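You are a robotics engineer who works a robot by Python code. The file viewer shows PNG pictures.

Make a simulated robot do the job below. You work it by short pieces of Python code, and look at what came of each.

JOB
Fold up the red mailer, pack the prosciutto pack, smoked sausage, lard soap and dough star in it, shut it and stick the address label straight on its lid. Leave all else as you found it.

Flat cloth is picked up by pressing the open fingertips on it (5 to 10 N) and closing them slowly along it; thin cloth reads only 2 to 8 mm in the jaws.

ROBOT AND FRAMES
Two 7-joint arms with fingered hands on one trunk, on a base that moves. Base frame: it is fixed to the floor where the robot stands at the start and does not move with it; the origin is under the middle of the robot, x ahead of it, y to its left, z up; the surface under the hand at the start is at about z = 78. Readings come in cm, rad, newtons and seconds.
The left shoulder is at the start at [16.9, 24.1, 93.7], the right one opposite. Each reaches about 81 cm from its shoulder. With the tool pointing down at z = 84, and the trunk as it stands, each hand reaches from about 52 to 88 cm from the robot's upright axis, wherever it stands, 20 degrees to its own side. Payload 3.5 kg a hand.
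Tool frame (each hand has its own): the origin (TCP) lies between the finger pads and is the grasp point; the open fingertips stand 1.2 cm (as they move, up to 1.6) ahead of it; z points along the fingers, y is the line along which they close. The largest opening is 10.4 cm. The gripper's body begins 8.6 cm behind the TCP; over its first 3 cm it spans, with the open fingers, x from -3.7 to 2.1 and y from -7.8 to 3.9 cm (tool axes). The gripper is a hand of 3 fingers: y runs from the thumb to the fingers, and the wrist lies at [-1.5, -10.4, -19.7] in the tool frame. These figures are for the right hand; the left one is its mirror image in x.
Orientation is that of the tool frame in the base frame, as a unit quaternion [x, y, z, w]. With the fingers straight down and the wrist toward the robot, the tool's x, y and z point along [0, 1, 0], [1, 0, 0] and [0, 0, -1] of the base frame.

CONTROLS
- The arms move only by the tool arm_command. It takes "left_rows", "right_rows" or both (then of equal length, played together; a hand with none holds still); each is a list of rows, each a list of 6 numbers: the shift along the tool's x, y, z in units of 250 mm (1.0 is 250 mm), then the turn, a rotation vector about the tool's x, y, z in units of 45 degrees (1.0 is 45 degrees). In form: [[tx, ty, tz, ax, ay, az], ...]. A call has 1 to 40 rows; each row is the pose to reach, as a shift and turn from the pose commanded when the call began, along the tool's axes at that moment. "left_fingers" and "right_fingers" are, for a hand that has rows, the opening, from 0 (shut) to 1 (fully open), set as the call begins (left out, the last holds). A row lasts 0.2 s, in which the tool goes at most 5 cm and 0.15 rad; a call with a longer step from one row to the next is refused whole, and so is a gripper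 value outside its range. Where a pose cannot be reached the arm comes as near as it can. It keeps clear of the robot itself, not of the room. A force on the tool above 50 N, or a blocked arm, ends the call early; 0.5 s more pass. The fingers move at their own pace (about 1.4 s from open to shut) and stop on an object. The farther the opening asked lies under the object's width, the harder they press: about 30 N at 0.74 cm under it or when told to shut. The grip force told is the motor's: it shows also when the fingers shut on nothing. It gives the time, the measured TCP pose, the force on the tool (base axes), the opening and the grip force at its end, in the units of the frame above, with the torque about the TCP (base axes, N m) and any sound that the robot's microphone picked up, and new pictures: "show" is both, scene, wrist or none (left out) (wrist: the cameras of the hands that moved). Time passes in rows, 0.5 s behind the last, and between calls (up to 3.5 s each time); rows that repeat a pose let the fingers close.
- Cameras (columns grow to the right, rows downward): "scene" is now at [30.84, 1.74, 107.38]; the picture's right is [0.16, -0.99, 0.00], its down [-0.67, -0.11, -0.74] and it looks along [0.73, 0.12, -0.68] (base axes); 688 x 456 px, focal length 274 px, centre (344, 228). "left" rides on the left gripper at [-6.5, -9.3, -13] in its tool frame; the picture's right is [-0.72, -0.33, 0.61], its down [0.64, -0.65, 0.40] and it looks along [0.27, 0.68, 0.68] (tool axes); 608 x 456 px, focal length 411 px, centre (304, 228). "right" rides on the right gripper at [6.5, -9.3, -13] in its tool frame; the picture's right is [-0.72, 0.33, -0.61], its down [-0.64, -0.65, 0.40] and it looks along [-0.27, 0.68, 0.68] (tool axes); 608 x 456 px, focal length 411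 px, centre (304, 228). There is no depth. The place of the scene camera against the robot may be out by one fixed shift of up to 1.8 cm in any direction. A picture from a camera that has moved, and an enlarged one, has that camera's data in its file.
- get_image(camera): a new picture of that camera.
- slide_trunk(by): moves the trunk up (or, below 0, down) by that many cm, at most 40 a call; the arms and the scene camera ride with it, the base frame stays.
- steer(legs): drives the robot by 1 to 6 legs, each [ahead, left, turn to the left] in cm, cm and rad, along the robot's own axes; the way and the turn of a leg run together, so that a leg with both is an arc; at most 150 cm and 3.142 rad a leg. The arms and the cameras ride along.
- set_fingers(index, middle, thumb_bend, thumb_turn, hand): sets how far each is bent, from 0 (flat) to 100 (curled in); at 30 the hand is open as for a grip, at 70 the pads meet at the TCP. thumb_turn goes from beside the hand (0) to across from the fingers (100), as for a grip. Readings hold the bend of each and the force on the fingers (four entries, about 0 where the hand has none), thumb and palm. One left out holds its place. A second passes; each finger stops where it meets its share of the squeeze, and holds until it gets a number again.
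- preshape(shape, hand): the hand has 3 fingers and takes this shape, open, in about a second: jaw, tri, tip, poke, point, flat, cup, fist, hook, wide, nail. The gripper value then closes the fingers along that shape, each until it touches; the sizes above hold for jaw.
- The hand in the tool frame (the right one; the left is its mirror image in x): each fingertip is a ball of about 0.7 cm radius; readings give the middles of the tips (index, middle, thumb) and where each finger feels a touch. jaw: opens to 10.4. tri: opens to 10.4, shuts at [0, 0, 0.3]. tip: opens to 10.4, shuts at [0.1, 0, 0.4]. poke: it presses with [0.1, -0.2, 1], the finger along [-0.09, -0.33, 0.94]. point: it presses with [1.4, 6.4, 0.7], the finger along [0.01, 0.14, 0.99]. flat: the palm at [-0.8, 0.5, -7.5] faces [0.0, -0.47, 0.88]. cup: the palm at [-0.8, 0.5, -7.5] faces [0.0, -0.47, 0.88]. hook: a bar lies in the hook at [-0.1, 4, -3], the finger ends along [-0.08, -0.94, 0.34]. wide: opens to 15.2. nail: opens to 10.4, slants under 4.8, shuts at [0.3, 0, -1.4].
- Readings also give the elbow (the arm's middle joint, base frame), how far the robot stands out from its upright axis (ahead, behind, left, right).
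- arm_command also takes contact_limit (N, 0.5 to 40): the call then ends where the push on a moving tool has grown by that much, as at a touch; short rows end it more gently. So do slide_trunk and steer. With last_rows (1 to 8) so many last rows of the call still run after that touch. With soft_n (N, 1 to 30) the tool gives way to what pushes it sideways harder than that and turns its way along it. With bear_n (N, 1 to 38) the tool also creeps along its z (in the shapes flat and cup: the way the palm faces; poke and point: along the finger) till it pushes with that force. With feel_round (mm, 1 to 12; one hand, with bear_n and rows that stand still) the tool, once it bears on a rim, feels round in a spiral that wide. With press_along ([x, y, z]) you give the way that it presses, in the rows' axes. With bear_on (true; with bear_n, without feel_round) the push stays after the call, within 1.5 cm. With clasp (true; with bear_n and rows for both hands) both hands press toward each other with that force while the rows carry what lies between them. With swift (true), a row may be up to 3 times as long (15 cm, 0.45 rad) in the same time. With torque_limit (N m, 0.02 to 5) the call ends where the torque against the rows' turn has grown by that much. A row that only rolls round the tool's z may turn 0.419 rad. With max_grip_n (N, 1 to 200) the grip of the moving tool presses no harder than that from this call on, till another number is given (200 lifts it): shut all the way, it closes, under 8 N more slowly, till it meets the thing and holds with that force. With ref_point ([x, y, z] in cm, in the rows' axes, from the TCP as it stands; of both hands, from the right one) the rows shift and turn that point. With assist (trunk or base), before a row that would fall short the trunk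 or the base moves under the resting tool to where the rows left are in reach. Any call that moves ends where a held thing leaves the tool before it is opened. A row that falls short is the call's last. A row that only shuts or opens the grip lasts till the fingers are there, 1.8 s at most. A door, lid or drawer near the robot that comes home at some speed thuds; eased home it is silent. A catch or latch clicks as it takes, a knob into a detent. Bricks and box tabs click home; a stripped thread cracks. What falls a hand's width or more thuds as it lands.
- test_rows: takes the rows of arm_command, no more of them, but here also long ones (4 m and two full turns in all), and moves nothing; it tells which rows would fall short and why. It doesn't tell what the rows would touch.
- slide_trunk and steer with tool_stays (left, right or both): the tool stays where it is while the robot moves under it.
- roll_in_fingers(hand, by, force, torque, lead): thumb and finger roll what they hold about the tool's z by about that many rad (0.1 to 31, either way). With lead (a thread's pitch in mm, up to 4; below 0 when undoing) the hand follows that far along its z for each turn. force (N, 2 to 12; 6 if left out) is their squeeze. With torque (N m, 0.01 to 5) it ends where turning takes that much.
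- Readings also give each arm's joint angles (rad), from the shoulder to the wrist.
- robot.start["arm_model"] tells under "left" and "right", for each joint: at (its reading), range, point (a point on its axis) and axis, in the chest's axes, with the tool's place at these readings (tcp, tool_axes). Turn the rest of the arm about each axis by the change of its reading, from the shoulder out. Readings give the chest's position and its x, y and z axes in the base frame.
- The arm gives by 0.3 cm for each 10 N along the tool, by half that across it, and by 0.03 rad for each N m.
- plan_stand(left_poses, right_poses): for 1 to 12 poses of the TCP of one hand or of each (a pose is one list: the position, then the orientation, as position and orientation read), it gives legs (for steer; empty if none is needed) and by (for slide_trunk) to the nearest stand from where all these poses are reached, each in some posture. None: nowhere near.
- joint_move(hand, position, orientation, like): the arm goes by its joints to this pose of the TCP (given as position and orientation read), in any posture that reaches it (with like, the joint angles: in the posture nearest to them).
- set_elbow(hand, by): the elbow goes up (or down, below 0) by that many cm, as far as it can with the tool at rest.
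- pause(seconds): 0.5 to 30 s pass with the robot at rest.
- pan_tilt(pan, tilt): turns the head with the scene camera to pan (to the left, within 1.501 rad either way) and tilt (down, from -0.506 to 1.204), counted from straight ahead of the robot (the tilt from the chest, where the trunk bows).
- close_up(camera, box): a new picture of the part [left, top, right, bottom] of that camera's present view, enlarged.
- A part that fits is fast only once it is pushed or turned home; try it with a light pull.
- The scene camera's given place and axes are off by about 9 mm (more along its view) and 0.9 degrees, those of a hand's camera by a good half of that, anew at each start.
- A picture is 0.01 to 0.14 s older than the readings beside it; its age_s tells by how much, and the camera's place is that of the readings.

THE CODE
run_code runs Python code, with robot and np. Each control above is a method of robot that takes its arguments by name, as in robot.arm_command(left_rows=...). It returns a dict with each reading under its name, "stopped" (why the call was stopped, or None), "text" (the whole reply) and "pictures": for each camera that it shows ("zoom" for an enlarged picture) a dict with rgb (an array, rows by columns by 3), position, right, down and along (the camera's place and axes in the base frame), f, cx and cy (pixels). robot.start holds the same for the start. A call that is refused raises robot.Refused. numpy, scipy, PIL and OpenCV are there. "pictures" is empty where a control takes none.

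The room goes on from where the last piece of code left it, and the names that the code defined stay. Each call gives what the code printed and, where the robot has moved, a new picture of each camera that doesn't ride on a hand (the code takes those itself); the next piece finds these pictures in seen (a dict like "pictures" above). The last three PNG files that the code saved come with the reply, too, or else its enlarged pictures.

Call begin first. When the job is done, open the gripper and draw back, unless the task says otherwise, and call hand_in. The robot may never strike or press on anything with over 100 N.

Request:
begin()

```text
The code runs in /workdir/runs/start0.
t: 0.0
left_position: [33.22, 43.08, 98.67]
left_orientation: [0.707, 0.707, -0.001, 0.0]
left_force: [-0.3, 0.1, -0.2]
left_wrist_torque: [-0.02, 0.0, 0.01]
left_width: 10.36
left_gripper_force: 0.1
left_shape: jaw
left_bend: [30.0, 30.0, 30.0, 97.0]
left_finger forces: [0.0, 0.0, 0.0, 0.1, 0.0, 0.1]
left_fingertips: [[-0.59, 5.85, 0.35], [1.07, 5.87, 0.38], [0.02, -5.86, 0.17]]
left_joint angles: [-0.78, 1.363, 2.433, 2.152, 1.969, -2.011, 0.49]
left_elbow: [11.87, 53.84, 94.22]
right_position: [52.0, -2.91, 107.7]
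right_orientation: [0.708, 0.707, 0.0, 0.0]
right_force: [0.6, -0.8, 0.5]
right_wrist_torque: [-0.01, 0.01, -0.01]
right_width: 10.34
right_gripper_force: 0.1
right_shape: jaw
right_bend: [30.0, 30.0, 30.0, 97.0]
right_finger forces: [0.1, 0.0, 0.0, 0.0, 0.0, 0.0]
right_fingertips: [[0.63, 5.78, 0.3], [-1.07, 5.93, 0.4], [0.04, -5.91, 0.23]]
right_joint angles: [2.618, 0.213, -1.122, 1.517, 1.511, -2.011, 1.283]
right_elbow: [40.73, -27.93, 112.19]
trunk travel left (down, up): [-4.0, 71.4]
robot x, y, heading: [0.01, -0.05, 0.003]
stands out: [59.6, 24.0, 60.7, 34.9]
chest position: [15.02, -0.0, 94.53]
chest axes: [[0.908, 0.0, -0.4189], [0.0, 1.0, 0.0], [0.4189, 0.0, 0.908]]
head pan, tilt: [0.166, 0.742]
at 0 s; pictures: scene
```

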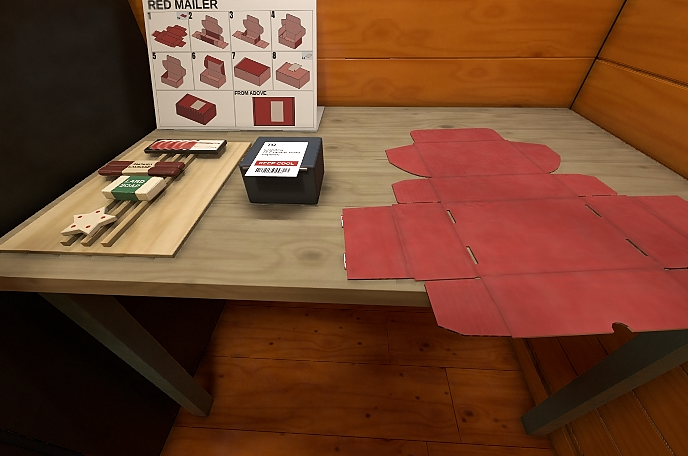

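```python
import numpy as np, json
from PIL import Image
print(robot.start.keys())
print(robot.start['text'] if 'text' in robot.start else '')
print(robot.start['arm_model'])
r=robot.close_up(camera='scene', box=[140,0,330,135])
print(r['text'])
p=r['pictures']['zoom']; print(p['rgb'].shape)
Image.fromarray(p['rgb']).save('card.png')
```

```text
dict_keys(['stopped', 'text', 't', 'left_position', 'left_orientation', 'left_force', 'left_wrist_torque', 'left_width', 'left_gripper_force', 'left_shape', 'left_bend', 'left_finger forces', 'left_fingertips', 'left_joint angles', 'left_elbow', 'right_position', 'right_orientation', 'right_force', 'right_wrist_torque', 'right_width', 'right_gripper_force', 'right_shape', 'right_bend', 'right_finger forces', 'right_fingertips', 'right_joint angles', 'right_elbow', 'trunk travel left (down, up)', 'robot x, y, heading', 'stands out', 'chest position', 'chest axes', 'head pan, tilt', 'pictures', 'arm_model'])
t: 0.0
left_position: [33.22, 43.08, 98.67]
left_orientation: [0.707, 0.707, -0.001, 0.0]
left_force: [-0.3, 0.1, -0.2]
left_wrist_torque: [-0.02, 0.0, 0.01]
left_width: 10.36
left_gripper_force: 0.1
left_shape: jaw
left_bend: [30.0, 30.0, 30.0, 97.0]
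left_finger forces: [0.0, 0.0, 0.0, 0.1, 0.0, 0.1]
left_fingertips: [[-0.59, 5.85, 0.35], [1.07, 5.87, 0.38], [0.02, -5.86, 0.17]]
left_joint angles: [-0.78, 1.363, 2.433, 2.152, 1.969, -2.011, 0.49]
left_elbow: [11.87, 53.84, 94.22]
right_position: [52.0, -2.91, 107.7]
right_orientation: [0.708, 0.707, 0.0, 0.0]
right_force: [0.6, -0.8, 0.5]
right_wrist_torque: [-0.01, 0.01, -0.01]
right_width: 10.34
right_gripper_force: 0.1
right_shape: jaw
right_bend: [30.0, 30.0, 30.0, 97.0]
right_finger forces: [0.1, 0.0, 0.0, 0.0, 0.0, 0.0]
right_fingertips: [[0.63, 5.78, 0.3], [-1.07, 5.93, 0.4], [0.04, -5.91, 0.23]]
right_joint angles: [2.618, 0.213, -1.122, 1.517, 1.511, -2.011, 1.283]
right_elbow: [40.73, -27.93, 112.19]
trunk travel left (down, up): [-4.0, 71.4]
robot x, y, heading: [0.01, -0.05, 0.003]
stands out: [59.6, 24.0, 60.7, 34.9]
chest position: [15.02, -0.0, 94.53]
chest axes: [[0.908, 0.0, -0.4189], [0.0, 1.0, 0.0], [0.4189, 0.0, 0.908]]
head pan, tilt: [0.166, 0.742]
{'left': {'at': [-0.77964, 1.3624, 2.43281, 2.15269, 1.96943, -2.0101, 0.48974], 'range': [[-1.15192, 2.96706], [-0.40143, 2.56563], [-2.56563, 2.56563], [0.03491, 2.51327], [-2.86234, 2.86234], [-2.00713, 2.00713], [-3.00197, 3.00197]], 'point': [[2.0, 17.35, 0.0], [2.0, 24.05, 0.0], [0.68, 32.9, -1.33], [-2.65, 53.95, -1.6], [-3.12, 52.72, 7.67], [-3.06, 44.67, 24.8], [1.78, 44.66, 22.2]], 'axis': [[0.0, -1.0, 0.0], [0.7111, 0.0, -0.7031], [0.1455, -0.9784, 0.1471], [0.9851, 0.1571, 0.0705], [-0.003, 0.4253, -0.9051], [-0.2238, -0.8824, -0.4139], [-0.8808, 0.0013, 0.4734]], 'slides': [False, False, False, False, False, False, False], 'tcp': [14.68, 43.13, 11.26], 'tool_axes': [[0.0012, 1.0, -0.0006], [0.9082, -0.0008, 0.4186], [0.4186, -0.001, -0.9082]]}, 'right': {'at': [2.61764, 0.21328, -1.12294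, 1.51687, 1.51198, -2.0101, 1.28334], 'range': [[-1.15192, 2.96706], [-0.40143, 2.56563], [-2.56563, 2.56563], [0.03491, 2.51327], [-2.86234, 2.86234], [-2.00713, 2.00713], [-3.00197, 3.00197]], 'point': [[2.0, -17.35, 0.0], [2.0, -24.05, 0.0], [6.42, -25.97, 7.66], [15.94, -27.9, 26.62], [15.14, -20.91, 32.79], [10.35, -4.48, 40.87], [15.2, -4.48, 38.27]], 'axis': [[0.0, -1.0, 0.0], [0.8659, 0.0, -0.5002], [0.4889, -0.2116, 0.8463], [-0.8263, -0.4233, 0.3715], [-0.2528, 0.8682, 0.4269], [0.4538, -0.2833, 0.8449], [0.8809, -0.0006, -0.4734]], 'slides': [False, False, False, False, False, False, False], 'tcp': [28.09, -2.98, 27.33], 'tool_axes': [[0.0004, 1.0, -0.0004], [0.9082, -0.0002, 0.4186], [0.4186, -0.0006, -0.9082]]}}
3.38 times; it has an f, cx and cy of its own
(456, 688, 3)
at 0 s; pictures: card.png
```

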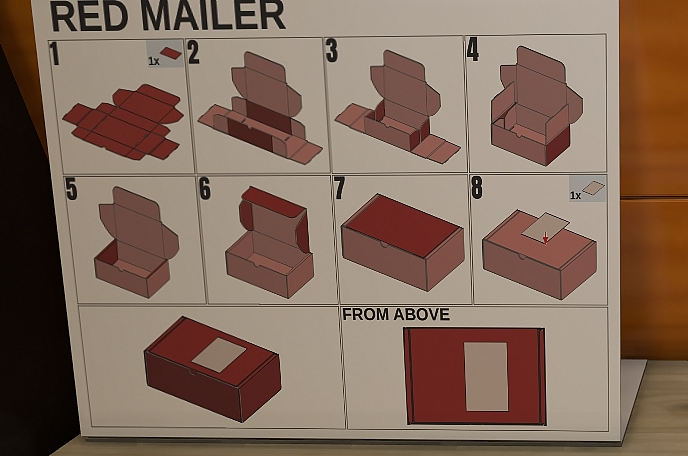

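```python
def zoom(cam, box, name):
    r=robot.close_up(camera=cam, box=box)
    p=r['pictures']['zoom']
    Image.fromarray(p['rgb']).save(name)
    return p
zoom('scene',[148,5,235,55],'z1.png')
zoom('scene',[230,5,317,55],'z2.png')
zoom('scene',[150,45,250,95],'z3.png')
```

```text
at 0 s; pictures: z1.png, z2.png, z3.png
```

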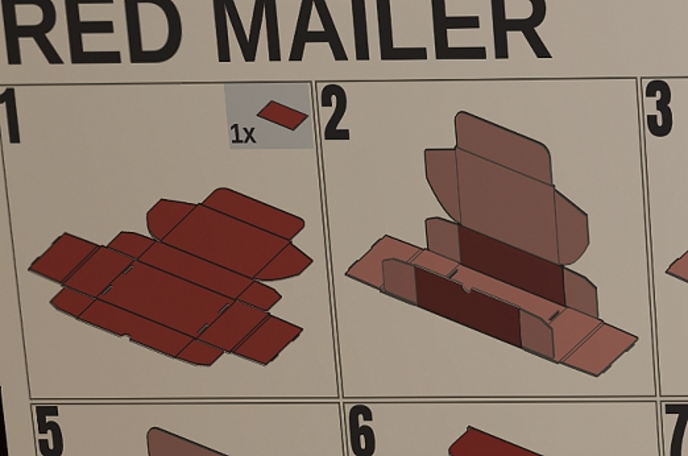

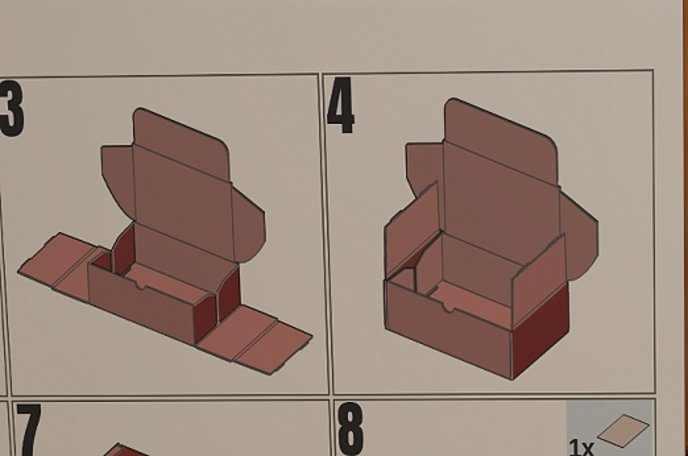

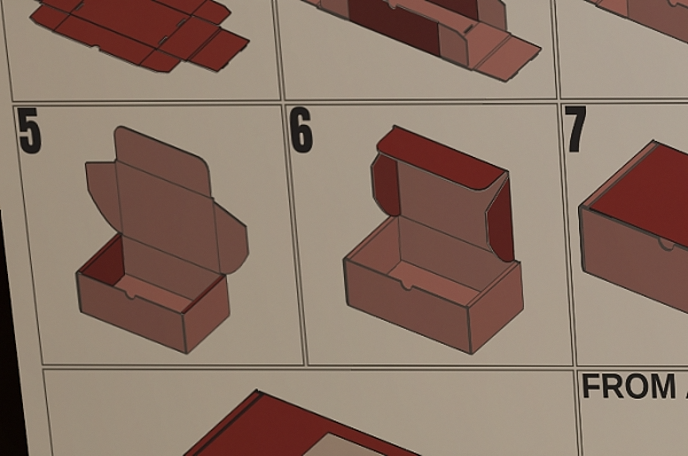

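```python
zoom('scene',[225,48,325,130],'z1.png')
zoom('scene',[40,125,240,260],'z2.png')
zoom('scene',[225,120,340,210],'z3.png')
r=robot.pan_tilt(pan=-0.35,tilt=0.8)
print(r['text'])
```

```text
t: 1.3
left_position: [33.21, 43.08, 98.67]
left_orientation: [0.707, 0.707, -0.001, 0.0]
left_force: [0.0, 0.0, 0.6]
left_wrist_torque: [0.01, 0.0, -0.02]
left_width: 10.36
left_gripper_force: 0.1
left_shape: jaw
left_bend: [30.0, 30.0, 30.0, 97.0]
left_finger forces: [0.1, 0.0, 0.0, 0.1, 0.1, 0.1]
left_fingertips: [[-0.59, 5.85, 0.35], [1.07, 5.87, 0.38], [0.02, -5.86, 0.17]]
left_joint angles: [-0.78, 1.363, 2.433, 2.152, 1.969, -2.011, 0.49]
left_elbow: [11.87, 53.84, 94.22]
right_position: [52.0, -2.91, 107.7]
right_orientation: [0.708, 0.707, 0.0, 0.0]
right_force: [0.3, -1.0, -0.4]
right_wrist_torque: [-0.01, 0.0, 0.02]
right_width: 10.34
right_gripper_force: 0.1
right_shape: jaw
right_bend: [30.0, 30.0, 30.0, 97.0]
right_finger forces: [0.0, 0.1, 0.0, 0.0, 0.1, 0.0]
right_fingertips: [[0.63, 5.78, 0.3], [-1.07, 5.93, 0.4], [0.04, -5.91, 0.23]]
right_joint angles: [2.618, 0.213, -1.122, 1.517, 1.511, -2.011, 1.283]
right_elbow: [40.73, -27.93, 112.19]
trunk travel left (down, up): [-4.0, 71.4]
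robot x, y, heading: [0.01, -0.05, 0.003]
stands out: [59.6, 24.0, 60.7, 34.9]
chest position: [15.02, -0.0, 94.53]
chest axes: [[0.908, 0.0, -0.4189], [0.0, 1.0, 0.0], [0.4189, 0.0, 0.908]]
head pan, tilt: [-0.351, 0.801]
at 1 s; pictures: scene, z1.png, z2.png, z3.png
```

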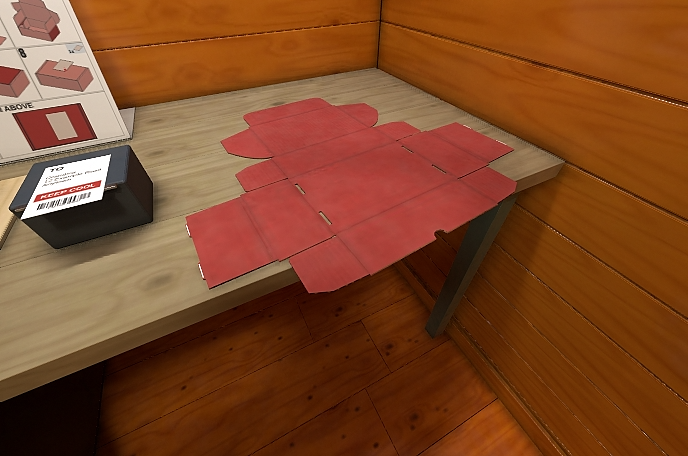

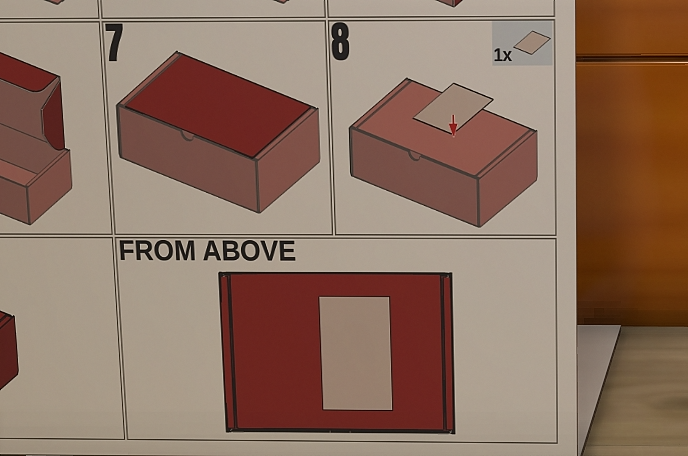

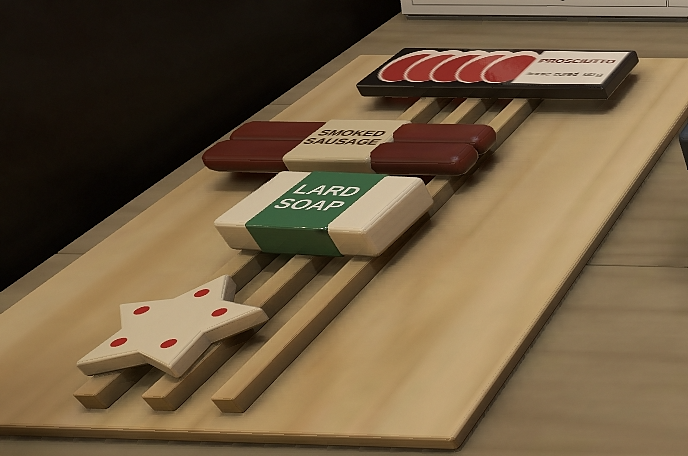

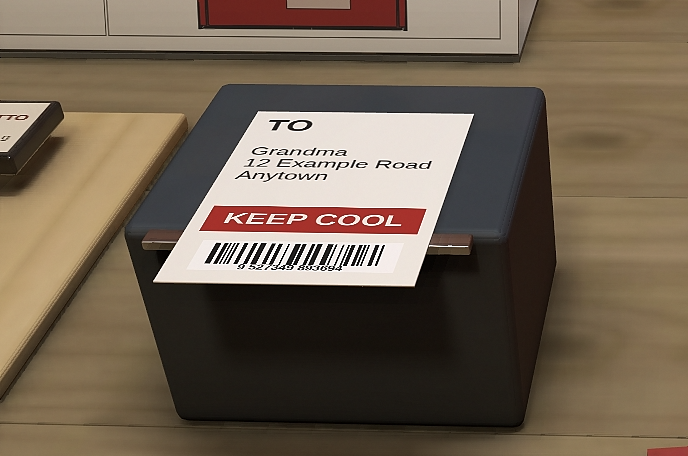

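```python
from scipy.spatial.transform import Rotation as Rot
import cv2
np.set_printoptions(precision=2, suppress=True, linewidth=160)
def ray(p,u,v):
    d=np.array(p['along'])+np.array(p['right'])*(u-p['cx'])/p['f']+np.array(p['down'])*(v-p['cy'])/p['f']
    return np.array(p['position'],float), d/np.linalg.norm(d)
def onz(p,u,v,z=78.0):
    o,d=ray(p,u,v); return o+d*(z-o[2])/d[2]
def proj(p,X):
    d=np.array(X,float)-np.array(p['position'])
    a=d@np.array(p['along'])
    return np.stack([p['cx']+p['f']*(d@np.array(p['right']))/a, p['cy']+p['f']*(d@np.array(p['down']))/a],-1)
def img(cam):
    r=robot.get_image(camera=cam); return r['pictures'][cam]
def save(p,name): Image.fromarray(p['rgb']).save(name)
def ortho(p,x0,x1,y0,y1,z=78.0,s=12,grid=5):
    # top view, x up, y to left
    H=int((x1-x0)*s);W=int((y1-y0)*s)
    xs=x1-(np.arange(H)+.5)/s; ys=y1-(np.arange(W)+.5)/s
    X=np.stack([*np.meshgrid(xs,ys,indexing='ij'),np.full((H,W),z)],-1)
    uv=proj(p,X).astype(np.float32)
    a=(X-np.array(p['position']))@np.array(p['along'])
    uv[a<=0]=-10
    o=cv2.remap(p['rgb'],uv[...,0]-.5,uv[...,1]-.5,cv2.INTER_CUBIC)
    o=np.ascontiguousarray(o)
    if grid:
        for x in np.arange(np.ceil(x0/grid)*grid,x1,grid):
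            r=int((x1-x)*s); 
            cv2.putText(o,'%g'%x,(2,r+4),0,0.4,(255,255,0),1)
            for y in np.arange(np.ceil(y0/grid)*grid,y1,grid):
                c=int((y1-y)*s); cv2.drawMarker(o,(c,r),(0,255,255),cv2.MARKER_CROSS,5,1)
        for y in np.arange(np.ceil(y0/grid)*grid,y1,grid):
            c=int((y1-y)*s); cv2.putText(o,'%g'%y,(c-10,12),0,0.4,(255,255,0),1)
    return o
S0=robot.start['pictures']['scene']; S1=seen['scene']
print({k:v for k,v in S1.items() if k!='rgb'})
Image.fromarray(ortho(S1,35,115,-65,15)).save('o1.png')
save(img('right'),'r.png'); save(img('left'),'l.png')
```

```text
{'position': array([ 29.97,  -3.5 , 106.76]), 'right': array([-0.34, -0.94,  0.  ]), 'down': array([-0.67,  0.25, -0.7 ]), 'along': array([ 0.65, -0.24, -0.72]), 'f': 274.3, 'cx': 344.0, 'cy': 228.0, 'age_s': 0.098}
at 1 s; pictures: o1.png, r.png, l.png
```

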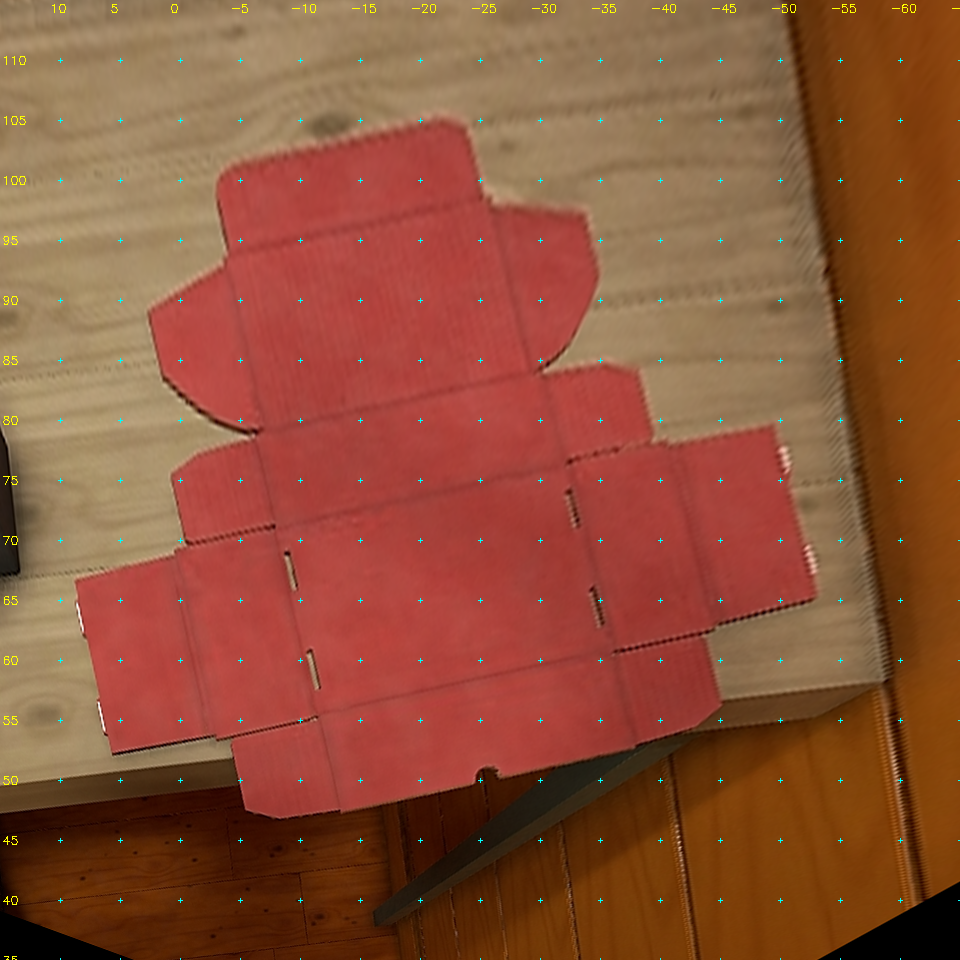

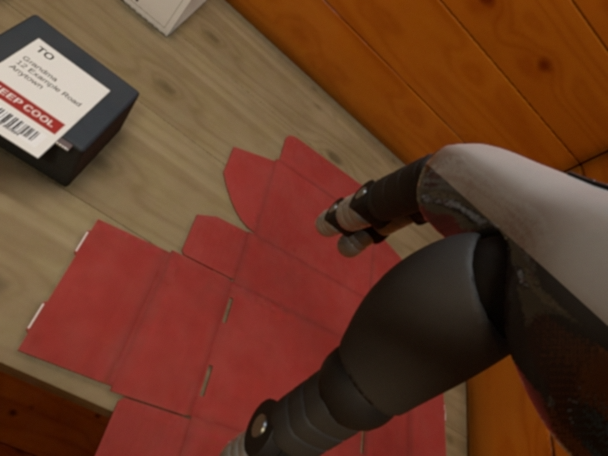

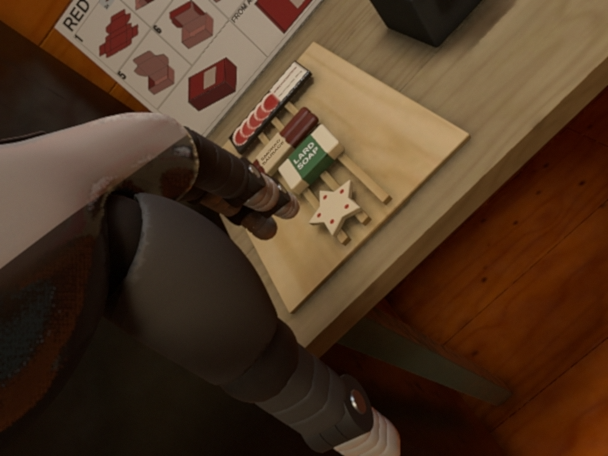

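```python
zoom('scene',[170,170,350,300],'z1.png')
zoom('scene',[200,85,400,200],'z2.png')
zoom('scene',[380,110,540,240],'z3.png')
```

```text
at 1 s; pictures: z1.png, z2.png, z3.png
```

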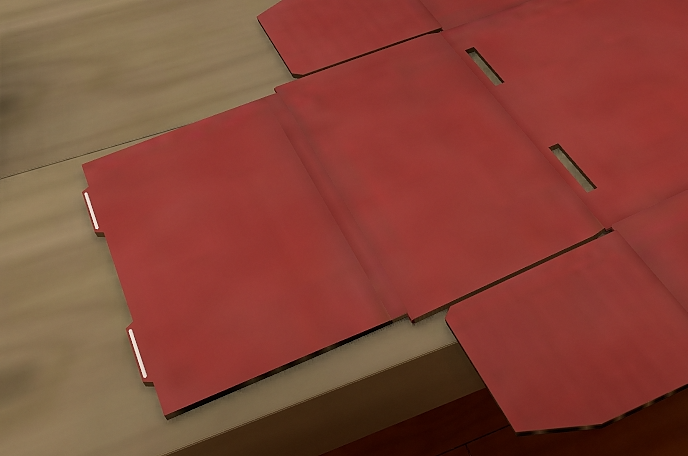

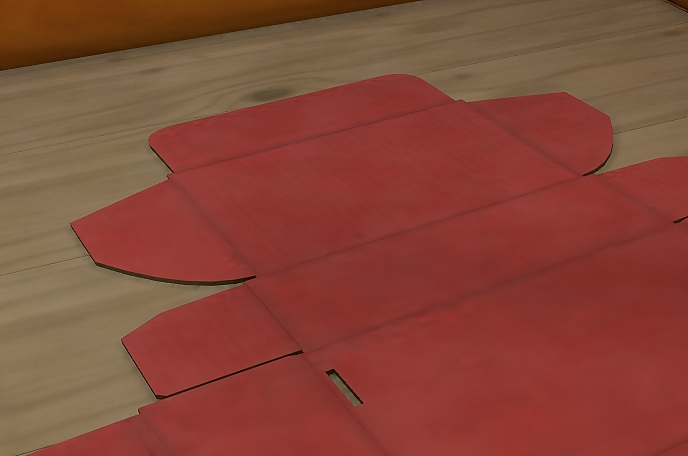

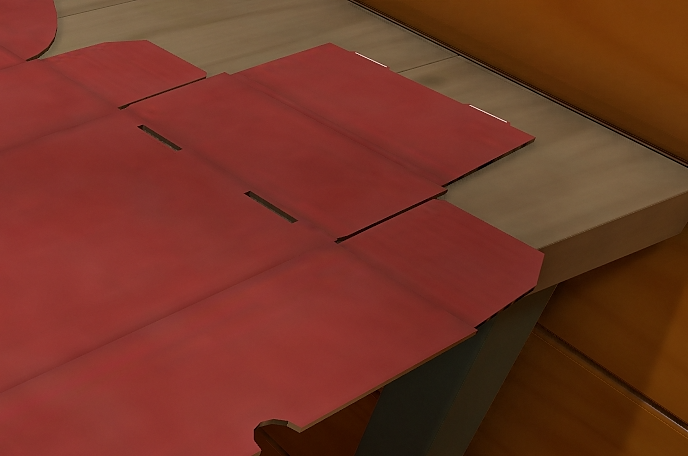

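```python
def show(r,keys=None):
    out=[]
    if r.get('stopped'): out.append('STOPPED: '+str(r['stopped']))
    for h in ['left','right']:
        if h+'_position' in r:
            out.append('%s p=%s F=%s w=%s ff=%s elb=%s'%(h[0].upper(),np.array(r[h+'_position']),np.array(r[h+'_force']),r[h+'_width'],np.array(r[h+'_finger forces']),np.array(r[h+'_elbow'])))
    for line in r['text'].split('\n'):
        k=line.split(':')[0]
        if not (k.startswith('left_') or k.startswith('right_') or k in ('t','trunk travel left (down, up)','robot x, y, heading','stands out','chest position','chest axes','head pan, tilt')): out.append(line)
    print('\n'.join(out))
r=robot.slide_trunk(by=20); print(r['text'])
r=robot.pan_tilt(pan=-1.3,tilt=0.7); save(r['pictures']['scene'],'a.png')
r=robot.pan_tilt(pan=1.0,tilt=0.7); save(r['pictures']['scene'],'b.png')
r=robot.pan_tilt(pan=-0.25,tilt=0.8); S2=r['pictures']['scene']
print({k:v for k,v in S2.items() if k!='rgb'})
```

```text
t: 4.3
left_position: [33.24, 43.13, 118.55]
left_orientation: [0.708, 0.707, 0.0, 0.003]
left_force: [-0.4, -0.2, 0.2]
left_wrist_torque: [0.03, -0.03, 0.0]
left_width: 10.36
left_gripper_force: 0.1
left_shape: jaw
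left_bend: [30.0, 30.0, 30.0, 97.0]
left_finger forces: [0.0, 0.0, 0.1, 0.0, 0.1, 0.0]
left_fingertips: [[-0.59, 5.85, 0.35], [1.07, 5.87, 0.38], [0.02, -5.86, 0.17]]
left_joint angles: [-0.218, 1.532, 1.447, 2.061, 1.752, -1.927, 0.489]
left_elbow: [9.07, 54.27, 115.41]
right_position: [52.14, -2.98, 127.61]
right_orientation: [0.707, 0.707, -0.002, -0.002]
right_force: [0.4, -0.8, 0.2]
right_wrist_torque: [-0.01, 0.01, 0.0]
right_width: 10.34
right_gripper_force: 0.0
right_shape: jaw
right_bend: [30.0, 30.0, 30.0, 97.0]
right_finger forces: [0.1, 0.1, 0.0, 0.0, 0.0, 0.1]
right_fingertips: [[0.63, 5.78, 0.3], [-1.07, 5.93, 0.4], [0.04, -5.91, 0.23]]
right_joint angles: [2.213, 0.091, -0.998, 1.215, 1.173, -2.011, 0.981]
right_elbow: [34.83, -24.6, 128.79]
trunk travel left (down, up): [-24.0, 51.4]
robot x, y, heading: [0.02, -0.05, 0.003]
stands out: [59.7, 24.0, 60.5, 31.9]
chest position: [6.58, 0.12, 114.43]
chest axes: [[0.9833, 0.0, -0.1822], [0.0, 1.0, 0.0], [0.1822, 0.0, 0.9833]]
head pan, tilt: [-0.351, 0.801]
{'position': array([ 19.34,  -2.52, 127.64]), 'right': array([-0.25, -0.97,  0.  ]), 'down': array([-0.7 ,  0.18, -0.7 ]), 'along': array([ 0.67, -0.17, -0.72]), 'f': 274.3, 'cx': 344.0, 'cy': 228.0, 'age_s': 0.093}
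at 10 s; pictures: scene, a.png, b.png
```

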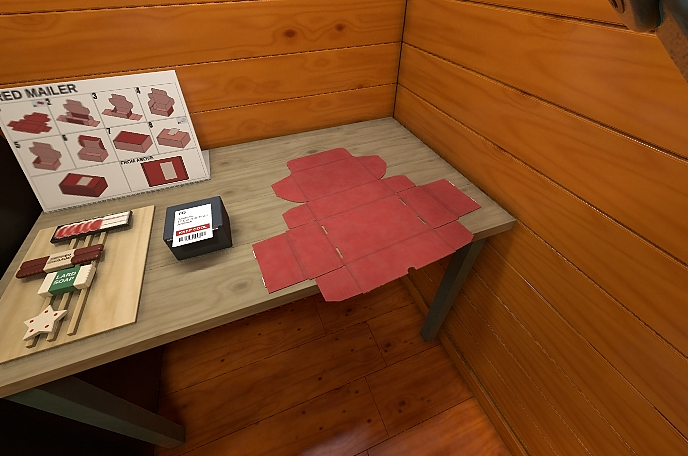

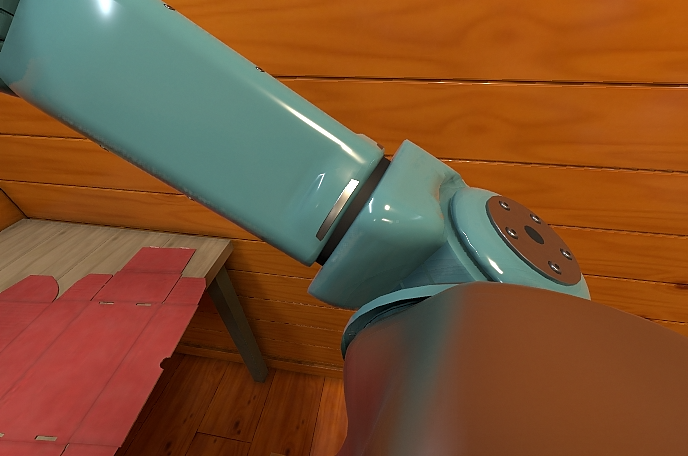

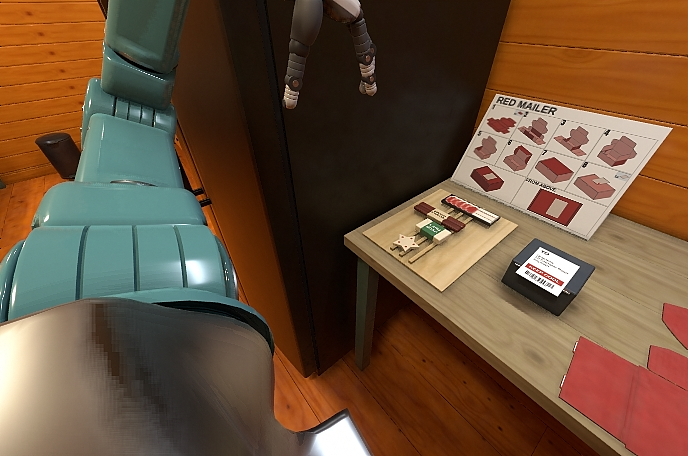

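```python
Image.fromarray(ortho(S2,25,130,-70,75,s=7,grid=10)).save('o1.png')
def tri(obs):
    A=np.zeros((3,3));b=np.zeros(3)
    for p,u,v in obs:
        o,d=ray(p,u,v); M=np.eye(3)-np.outer(d,d); A+=M;b+=M@o
    X=np.linalg.solve(A,b)
    return X,[np.round(proj(p,X)-[u,v],1) for p,u,v in obs]
Image.fromarray(ortho(S2,35,115,-65,15)).save('o2.png')
for k in ['position','right','down','along']: print(repr(S2[k].tolist()))
```

```text
[19.34, -2.52, 127.64]
[-0.2466, -0.9691, 0.0]
[-0.6957, 0.1771, -0.6961]
[0.6746, -0.1717, -0.7179]
at 10 s; pictures: o1.png, o2.png
```

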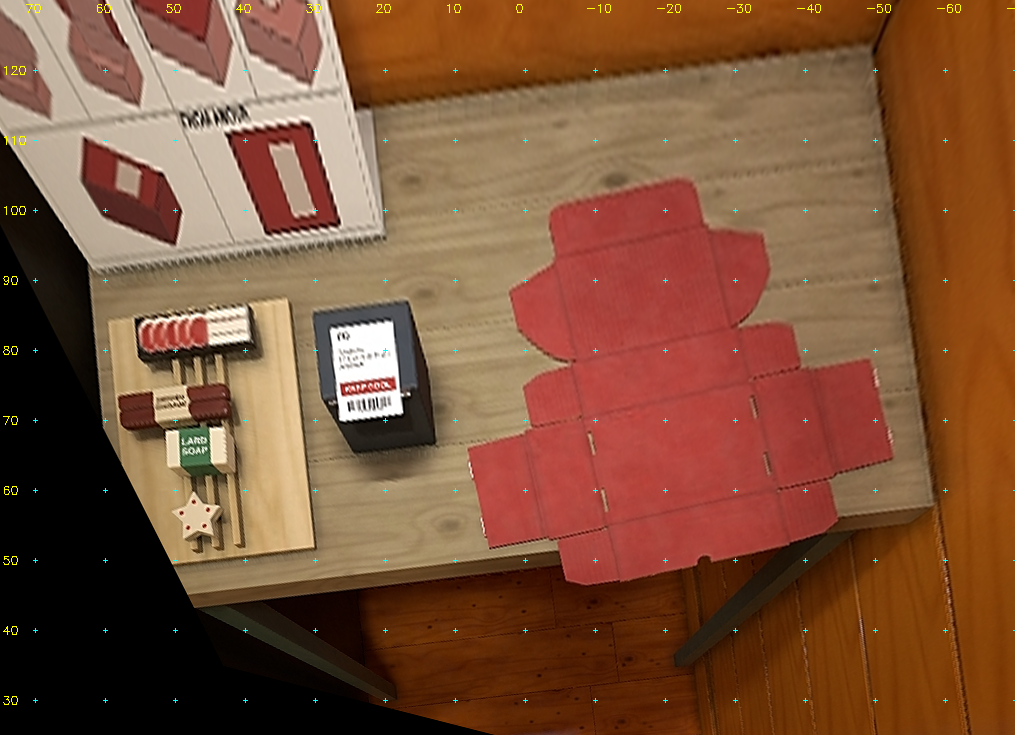

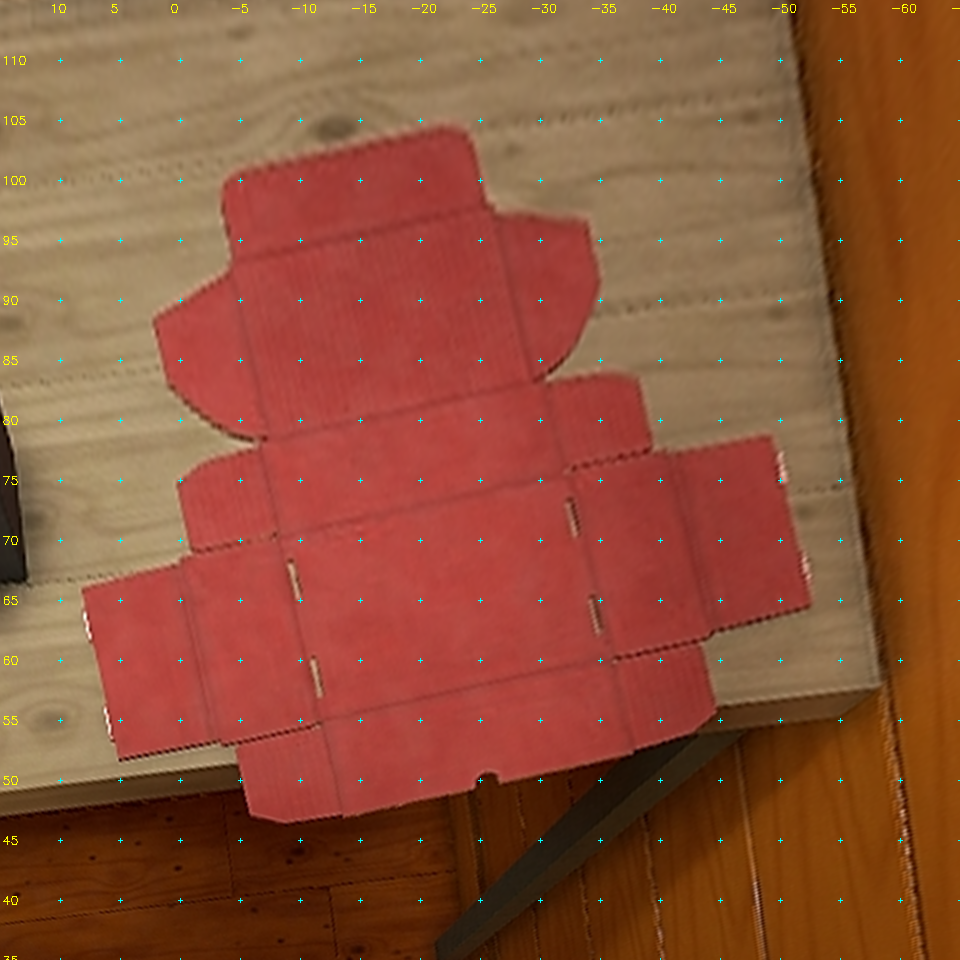

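```python
from scipy.spatial.transform import Slerp
from scipy.optimize import least_squares
A=np.array
ST={'r':None}
CMD={}
def meas(h,r=None):
    r=r or ST['r']
    return A(r[h+'_position'],float), Rot.from_quat(r[h+'_orientation']).as_matrix()
def upd(r,reset=()):
    ST['r']=r
    for h in ['left','right']:
        if h in reset or h not in CMD: CMD[h]=meas(h,r)
    return r
def unit(v): v=A(v,float); return v/np.linalg.norm(v)
def Rzy(z,y):
    z=unit(z); y=A(y,float); y=unit(y-z*(y@z)); return np.stack([np.cross(y,z),y,z],1)
def rot(ax,deg): return Rot.from_rotvec(unit(ax)*np.radians(deg)).as_matrix()
DOWN=Rzy([0,0,-1],[1,0,0])
def ang(R1,R2): return np.linalg.norm(Rot.from_matrix(R1.T@R2).as_rotvec())
def interp(a,b,t):
    return a[0]+(b[0]-a[0])*t, a[1]@Rot.from_rotvec(Rot.from_matrix(a[1].T@b[1]).as_rotvec()*t).as_matrix()
def torow(c,q):
    return list(map(float,np.r_[c[1].T@(q[0]-c[0])/25.0, Rot.from_matrix(c[1].T@q[1]).as_rotvec()/(np.pi/4)]))
def expand(W,step=3.5,astep=0.12):
    # W: dict hand->list of waypoints (same length)
    hs=list(W); out={h:[] for h in hs}; cur={h:CMD[h] for h in hs}
    for i in range(len(W[hs[0]])):
        n=1
        for h in hs:
            w=W[h][i]; w=(A(w[0],float),cur[h][1] if w[1] is None else w[1]); W[h][i]=w
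            n=max(n,int(np.ceil(np.linalg.norm(w[0]-cur[h][0])/step-1e-6)),int(np.ceil(ang(w[1],cur[h][1])/astep-1e-6)))
        for h in hs:
            for k in range(1,n+1): out[h].append(interp(cur[h],W[h][i],k/n))
            cur[h]=W[h][i]
    return out
def go(left=None,right=None,step=3.5,astep=0.12,lf=None,rf=None,quiet=False,hold=0,**kw):
    W={}
    if left is not None: W['left']=list(left) if isinstance(left,list) else [left]
    if right is not None: W['right']=list(right) if isinstance(right,list) else [right]
    P=expand(W,step,astep); hs=list(P)
    for h in hs: P[h]+= [P[h][-1]]*hold
    N=len(P[hs[0]])
    for s in range(0,N,40):
        a=dict(kw)
        for h in hs: a[h+'_rows']=[torow(CMD[h],q) for q in P[h][s:s+40]]
        if s==0:
            if lf is not None: a['left_fingers']=lf
            if rf is not None: a['right_fingers']=rf
        r=robot.arm_command(**a); ST['r']=r
        bad=False
        for h in hs:
            tgt=P[h][s:s+40][-1]; m=meas(h,r)
            e=np.linalg.norm(m[0]-tgt[0]); ea=ang(m[1],tgt[1])
            if r['stopped'] or 'bear_n' in kw or 'soft_n' in kw or e>1.0 or ea>0.08:
                CMD[h]=m
                if not r['stopped'] and not('bear_n' in kw or 'soft_n' in kw): print('OFF',h,'%.2f cm %.3f rad'%(e,ea)); bad=True
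            else: CMD[h]=tgt
        if r['stopped'] or bad: break
    if not quiet or r['stopped'] or bad: show(r)
    return r
def test(left=None,right=None,step=8,astep=0.3):
    W={}
    if left is not None: W['left']=list(left) if isinstance(left,list) else [left]
    if right is not None: W['right']=list(right) if isinstance(right,list) else [right]
    P=expand(W,step,astep)
    r=robot.test_rows(**{h+'_rows':[torow(CMD[h],q) for q in P[h]] for h in P})
    print(r['text']); return r
def jm(h,p,R,like=None):
    kw={} if like is None else {'like':[float(x) for x in like]}
    r=robot.joint_move(hand=h,position=[float(x) for x in p],orientation=Rot.from_matrix(R).as_quat().tolist(),**kw)
    upd(r,[h]); show(r); return r
AM=robot.start['arm_model']
def fk(h,q,chest=None):
    m=AM[h]; R=np.eye(3); t=np.zeros(3); pts=[]
    for i in range(7):
        p=A(m['point'][i]); pts.append(R@p+t)
        Ri=Rot.from_rotvec(A(m['axis'][i])*(q[i]-m['at'][i])).as_matrix()
        t=t+R@(p-Ri@p); R=R@Ri
    tcp=R@A(m['tcp'])+t; Rt=R@A(m['tool_axes']).T
    cp,cR=chest or (A(ST['r']['chest position']),A(ST['r']['chest axes']).T)
    return cR@tcp+cp, cR@Rt, A([cR@x+cp for x in pts])
r=upd(robot.pause(seconds=0.5),['left','right'])
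for h in ['left','right']:
    p,R,pts=fk(h,r[h+'_joint angles']); print(p,meas(h)[0],ang(R,meas(h)[1])); print(pts); print((pts[5:]-p)@R)
test(right=([50,-10,108],Rzy([0,0,-1],[0,1,0])))
```

```text
[ 33.12  43.27 118.7 ] [ 33.12  43.11 118.72] 0.0012347883387872926
[[  8.54  17.47 114.08]
 [  8.54  24.17 114.08]
 [  8.4   33.21 113.77]
 [  9.54  54.42 115.54]
 [ 14.14  53.11 123.59]
 [ 22.59  44.85 138.37]
 [ 25.92  44.83 134.  ]]
[[  1.51 -10.45 -19.73]
 [  1.51  -7.14 -15.34]]
[ 52.07  -2.88 127.63] [ 52.13  -2.97 127.64] 0.0017483851093511222
[[  8.54 -17.23 114.08]
 [  8.54 -23.93 114.08]
 [ 16.61 -24.76 118.07]
 [ 34.97 -24.26 128.88]
 [ 38.87 -18.63 135.25]
 [ 41.69  -4.38 147.38]
 [ 44.99  -4.38 142.98]]
[[ -1.51 -10.44 -19.72]
 [ -1.51  -7.13 -15.33]]
every row is in reach
right fingertips at the last pose, as now bent (base frame): [[49.4, -4.2, 107.7], [51.1, -4.1, 107.6], [50.0, -15.9, 107.8]]
at 11 s; pictures: scene
```

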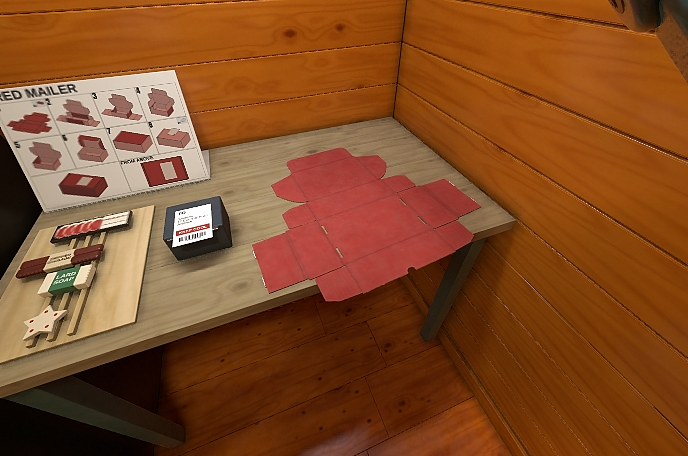

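```python
r=go(right=([52,-5,108],Rzy([0,0,-1],[0,1,0])))
print(r['right_joint angles'])
upd(robot.pan_tilt(pan=-0.25,tilt=0.35))
ims=[]
for sh in ['jaw','poke','point','flat','nail','hook']:
    r=upd(robot.preshape(shape=sh,hand='right'))
    print(sh,r['right_bend'],r['right_fingertips'],r['right_width'])
    p=robot.close_up(camera='scene',box=[200,90,530,350])['pictures']['zoom']
    ims.append(cv2.resize(p['rgb'],(516,342)))
Image.fromarray(np.vstack([np.hstack(ims[:3]),np.hstack(ims[3:])])).save('h.png')
```

```text
L p=[ 33.14  43.11 118.71] F=[-0.5  0.4  0.2] w=10.36 ff=[0.1 0.  0.  0.  0.  0.1] elb=[  9.07  54.27 115.41]
R p=[ 52.06  -5.04 108.05] F=[0.9 1.  0.9] w=10.34 ff=[0.1 0.  0.1 0.1 0.  0.1] elb=[ 37.24 -33.32 113.37]
right joints allow a turn about the tool's z of: [3.491, -0.873]
[1.679, 0.396, -0.972, 1.424, 1.749, -1.564, -0.517]
jaw [30.0, 30.0, 30.0, 97.0] [[0.63, 5.78, 0.3], [-1.07, 5.93, 0.4], [0.04, -5.91, 0.23]] 10.34
poke [67.0, 90.0, 100.0, 92.0] [[0.04, 0.62, 0.5], [-0.94, -0.31, -4.16], [1.23, 0.03, -3.8]] 0.0
point [27.0, 96.0, 98.0, 58.0] [[1.4, 6.52, -0.1], [-0.91, -0.69, -5.18], [1.9, 3.35, -2.65]] 0.0
flat [2.0, 5.0, 33.0, 8.0] [[1.15, 9.44, -2.19], [-1.09, 9.92, -1.21], [4.21, 5.57, -4.71]] 9.57
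nail [30.0, 91.0, 32.0, 91.0] [[0.0, 5.9, 0.16], [-0.86, -0.41, -4.51], [0.85, -5.01, 0.45]] 9.45
hook [58.0, 51.0, 76.0, 17.0] [[0.82, 3.41, -1.66], [-1.0, 3.87, -0.97], [4.9, 4.92, -4.24]] 3.97
at 23 s; pictures: scene, h.png
```

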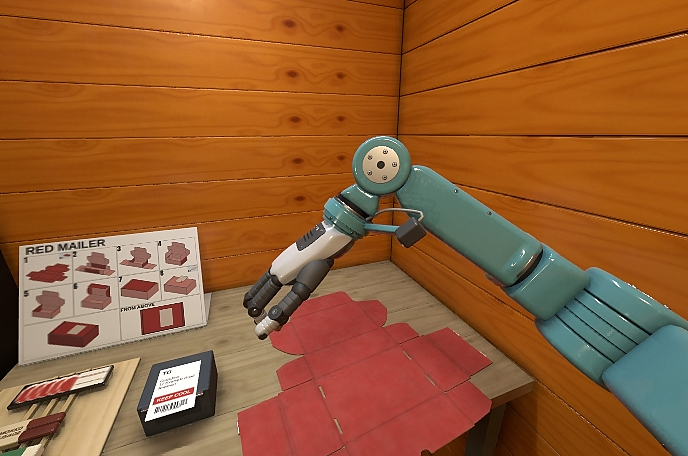

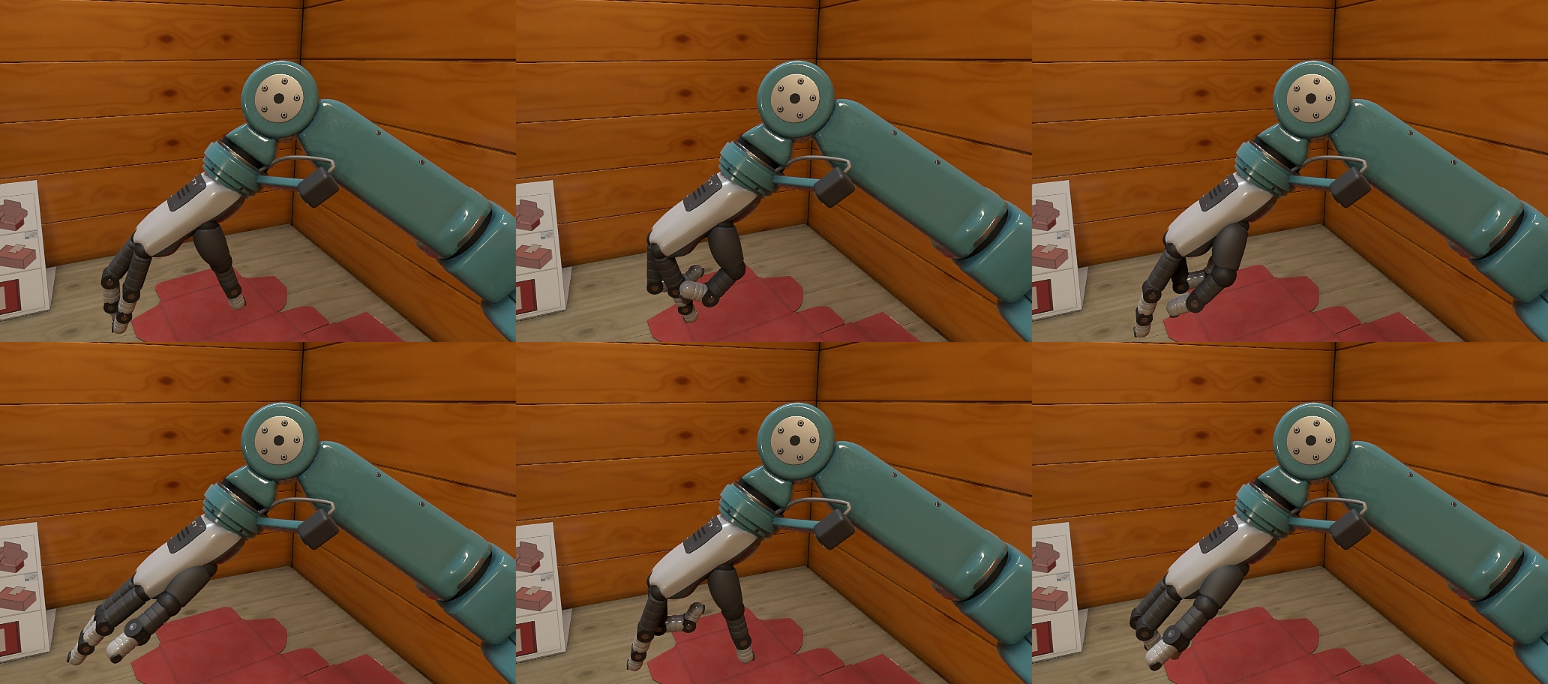

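```python
def planeview(p,O,ex,ey,xr,yr,s=20,grid=2):
    # ex: image right, ey: image down
    xs=xr[0]+(np.arange(int((xr[1]-xr[0])*s))+.5)/s; ys=yr[0]+(np.arange(int((yr[1]-yr[0])*s))+.5)/s
    Y,X=np.meshgrid(ys,xs,indexing='ij')
    P=A(O)+X[...,None]*A(ex)+Y[...,None]*A(ey)
    uv=proj(p,P).astype(np.float32)
    o=np.ascontiguousarray(cv2.remap(p['rgb'],uv[...,0]-.5,uv[...,1]-.5,cv2.INTER_CUBIC))
    if grid:
        gx=np.arange(np.ceil(xr[0]/grid)*grid,xr[1],grid); gy=np.arange(np.ceil(yr[0]/grid)*grid,yr[1],grid)
        for x in gx:
            cv2.putText(o,'%g'%x,(int((x-xr[0])*s)-8,12),0,0.4,(255,255,0),1)
            for y in gy: cv2.drawMarker(o,(int((x-xr[0])*s),int((y-yr[0])*s)),(0,255,255),cv2.MARKER_CROSS,5,1)
        for y in gy: cv2.putText(o,'%g'%y,(2,int((y-yr[0])*s)+4),0,0.4,(255,255,0),1)
    return o
r=go(right=([48,-6,119],Rzy([0.0,0,-1],[0.15,1,0])),quiet=True)
def hv():
    p=robot.close_up(camera='scene',box=[190,10,460,250])['pictures']['zoom']
    P,R=meas('right')
    return planeview(p,P,-R[:,1],R[:,2],(-13,14),(-22,3),s=19)
ims=[]
upd(robot.preshape(shape='jaw',hand='right')); ims.append(hv())
r=go(right=CMD['right'],rf=0,hold=3,quiet=True); ims.append(hv()); print(r['right_bend'],r['right_fingertips'])
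upd(robot.preshape(shape='point',hand='right')); ims.append(hv())
upd(robot.preshape(shape='poke',hand='right')); ims.append(hv())
upd(robot.preshape(shape='nail',hand='right')); r=go(right=CMD['right'],rf=0.1,hold=3,quiet=True); ims.append(hv()); print(r['right_bend'],r['right_fingertips'])
upd(robot.preshape(shape='flat',hand='right')); ims.append(hv())
Image.fromarray(np.vstack([np.hstack(ims[:3]),np.hstack(ims[3:])])).save('h.png')
TAB={}
for b in [0,10,20,30,40,50,60,70,80,90,100]:
    r=upd(robot.set_fingers(index=b,middle=b,thumb_bend=min(b,30),thumb_turn=97,hand='right'))
    TAB[b]=r['right_fingertips']; print(b,r['right_bend'],r['right_fingertips'])
```

```text
[71.0, 72.0, 74.0, 100.0] [[0.83, 0.25, 0.44], [-1.0, 0.01, 0.2], [-0.02, -0.08, 0.08]]
[74.0, 93.0, 50.0, 100.0] [[0.25, 1.22, -1.25], [-0.95, -0.38, -4.66], [0.35, -1.26, -1.45]]
0 [0.0, 0.0, 0.0, 34.0] [[1.18, 9.65, -2.4], [-1.11, 10.59, -1.97], [8.01, -3.77, -2.68]]
10 [9.0, 10.0, 24.0, 80.0] [[0.99, 8.56, -1.26], [-1.11, 9.21, -0.8], [2.72, -7.2, -0.58]]
20 [21.0, 20.0, 17.0, 96.0] [[0.62, 7.21, -0.4], [-1.05, 7.65, 0.01], [0.53, -6.81, -0.17]]
30 [30.0, 30.0, 28.0, 95.0] [[0.54, 5.93, 0.29], [-1.1, 5.96, 0.36], [0.36, -6.0, 0.21]]
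40 [39.0, 40.0, 33.0, 95.0] [[0.62, 4.74, 0.36], [-1.06, 4.72, 0.37], [0.36, -6.0, 0.21]]
50 [50.0, 50.0, 33.0, 95.0] [[0.63, 3.21, 0.38], [-1.14, 3.31, 0.42], [0.36, -6.0, 0.21]]
60 [60.0, 60.0, 33.0, 95.0] [[0.57, 1.99, 0.4], [-1.09, 2.05, 0.45], [0.49, -6.04, 0.19]]
70 [69.0, 70.0, 33.0, 95.0] [[0.67, 0.69, 0.41], [-1.1, 0.71, 0.5], [0.49, -6.04, 0.19]]
80 [77.0, 80.0, 33.0, 95.0] [[0.48, -0.93, -0.8], [-1.02, -1.05, -1.56], [0.49, -6.04, 0.19]]
90 [87.0, 90.0, 33.0, 96.0] [[0.46, -1.66, -3.17], [-0.91, -1.35, -3.86], [0.49, -6.04, 0.19]]
100 [98.0, 100.0, 33.0, 96.0] [[0.49, -0.97, -5.45], [-1.03, -0.69, -5.79], [0.49, -6.04, 0.19]]
at 50 s; pictures: scene, h.png
```

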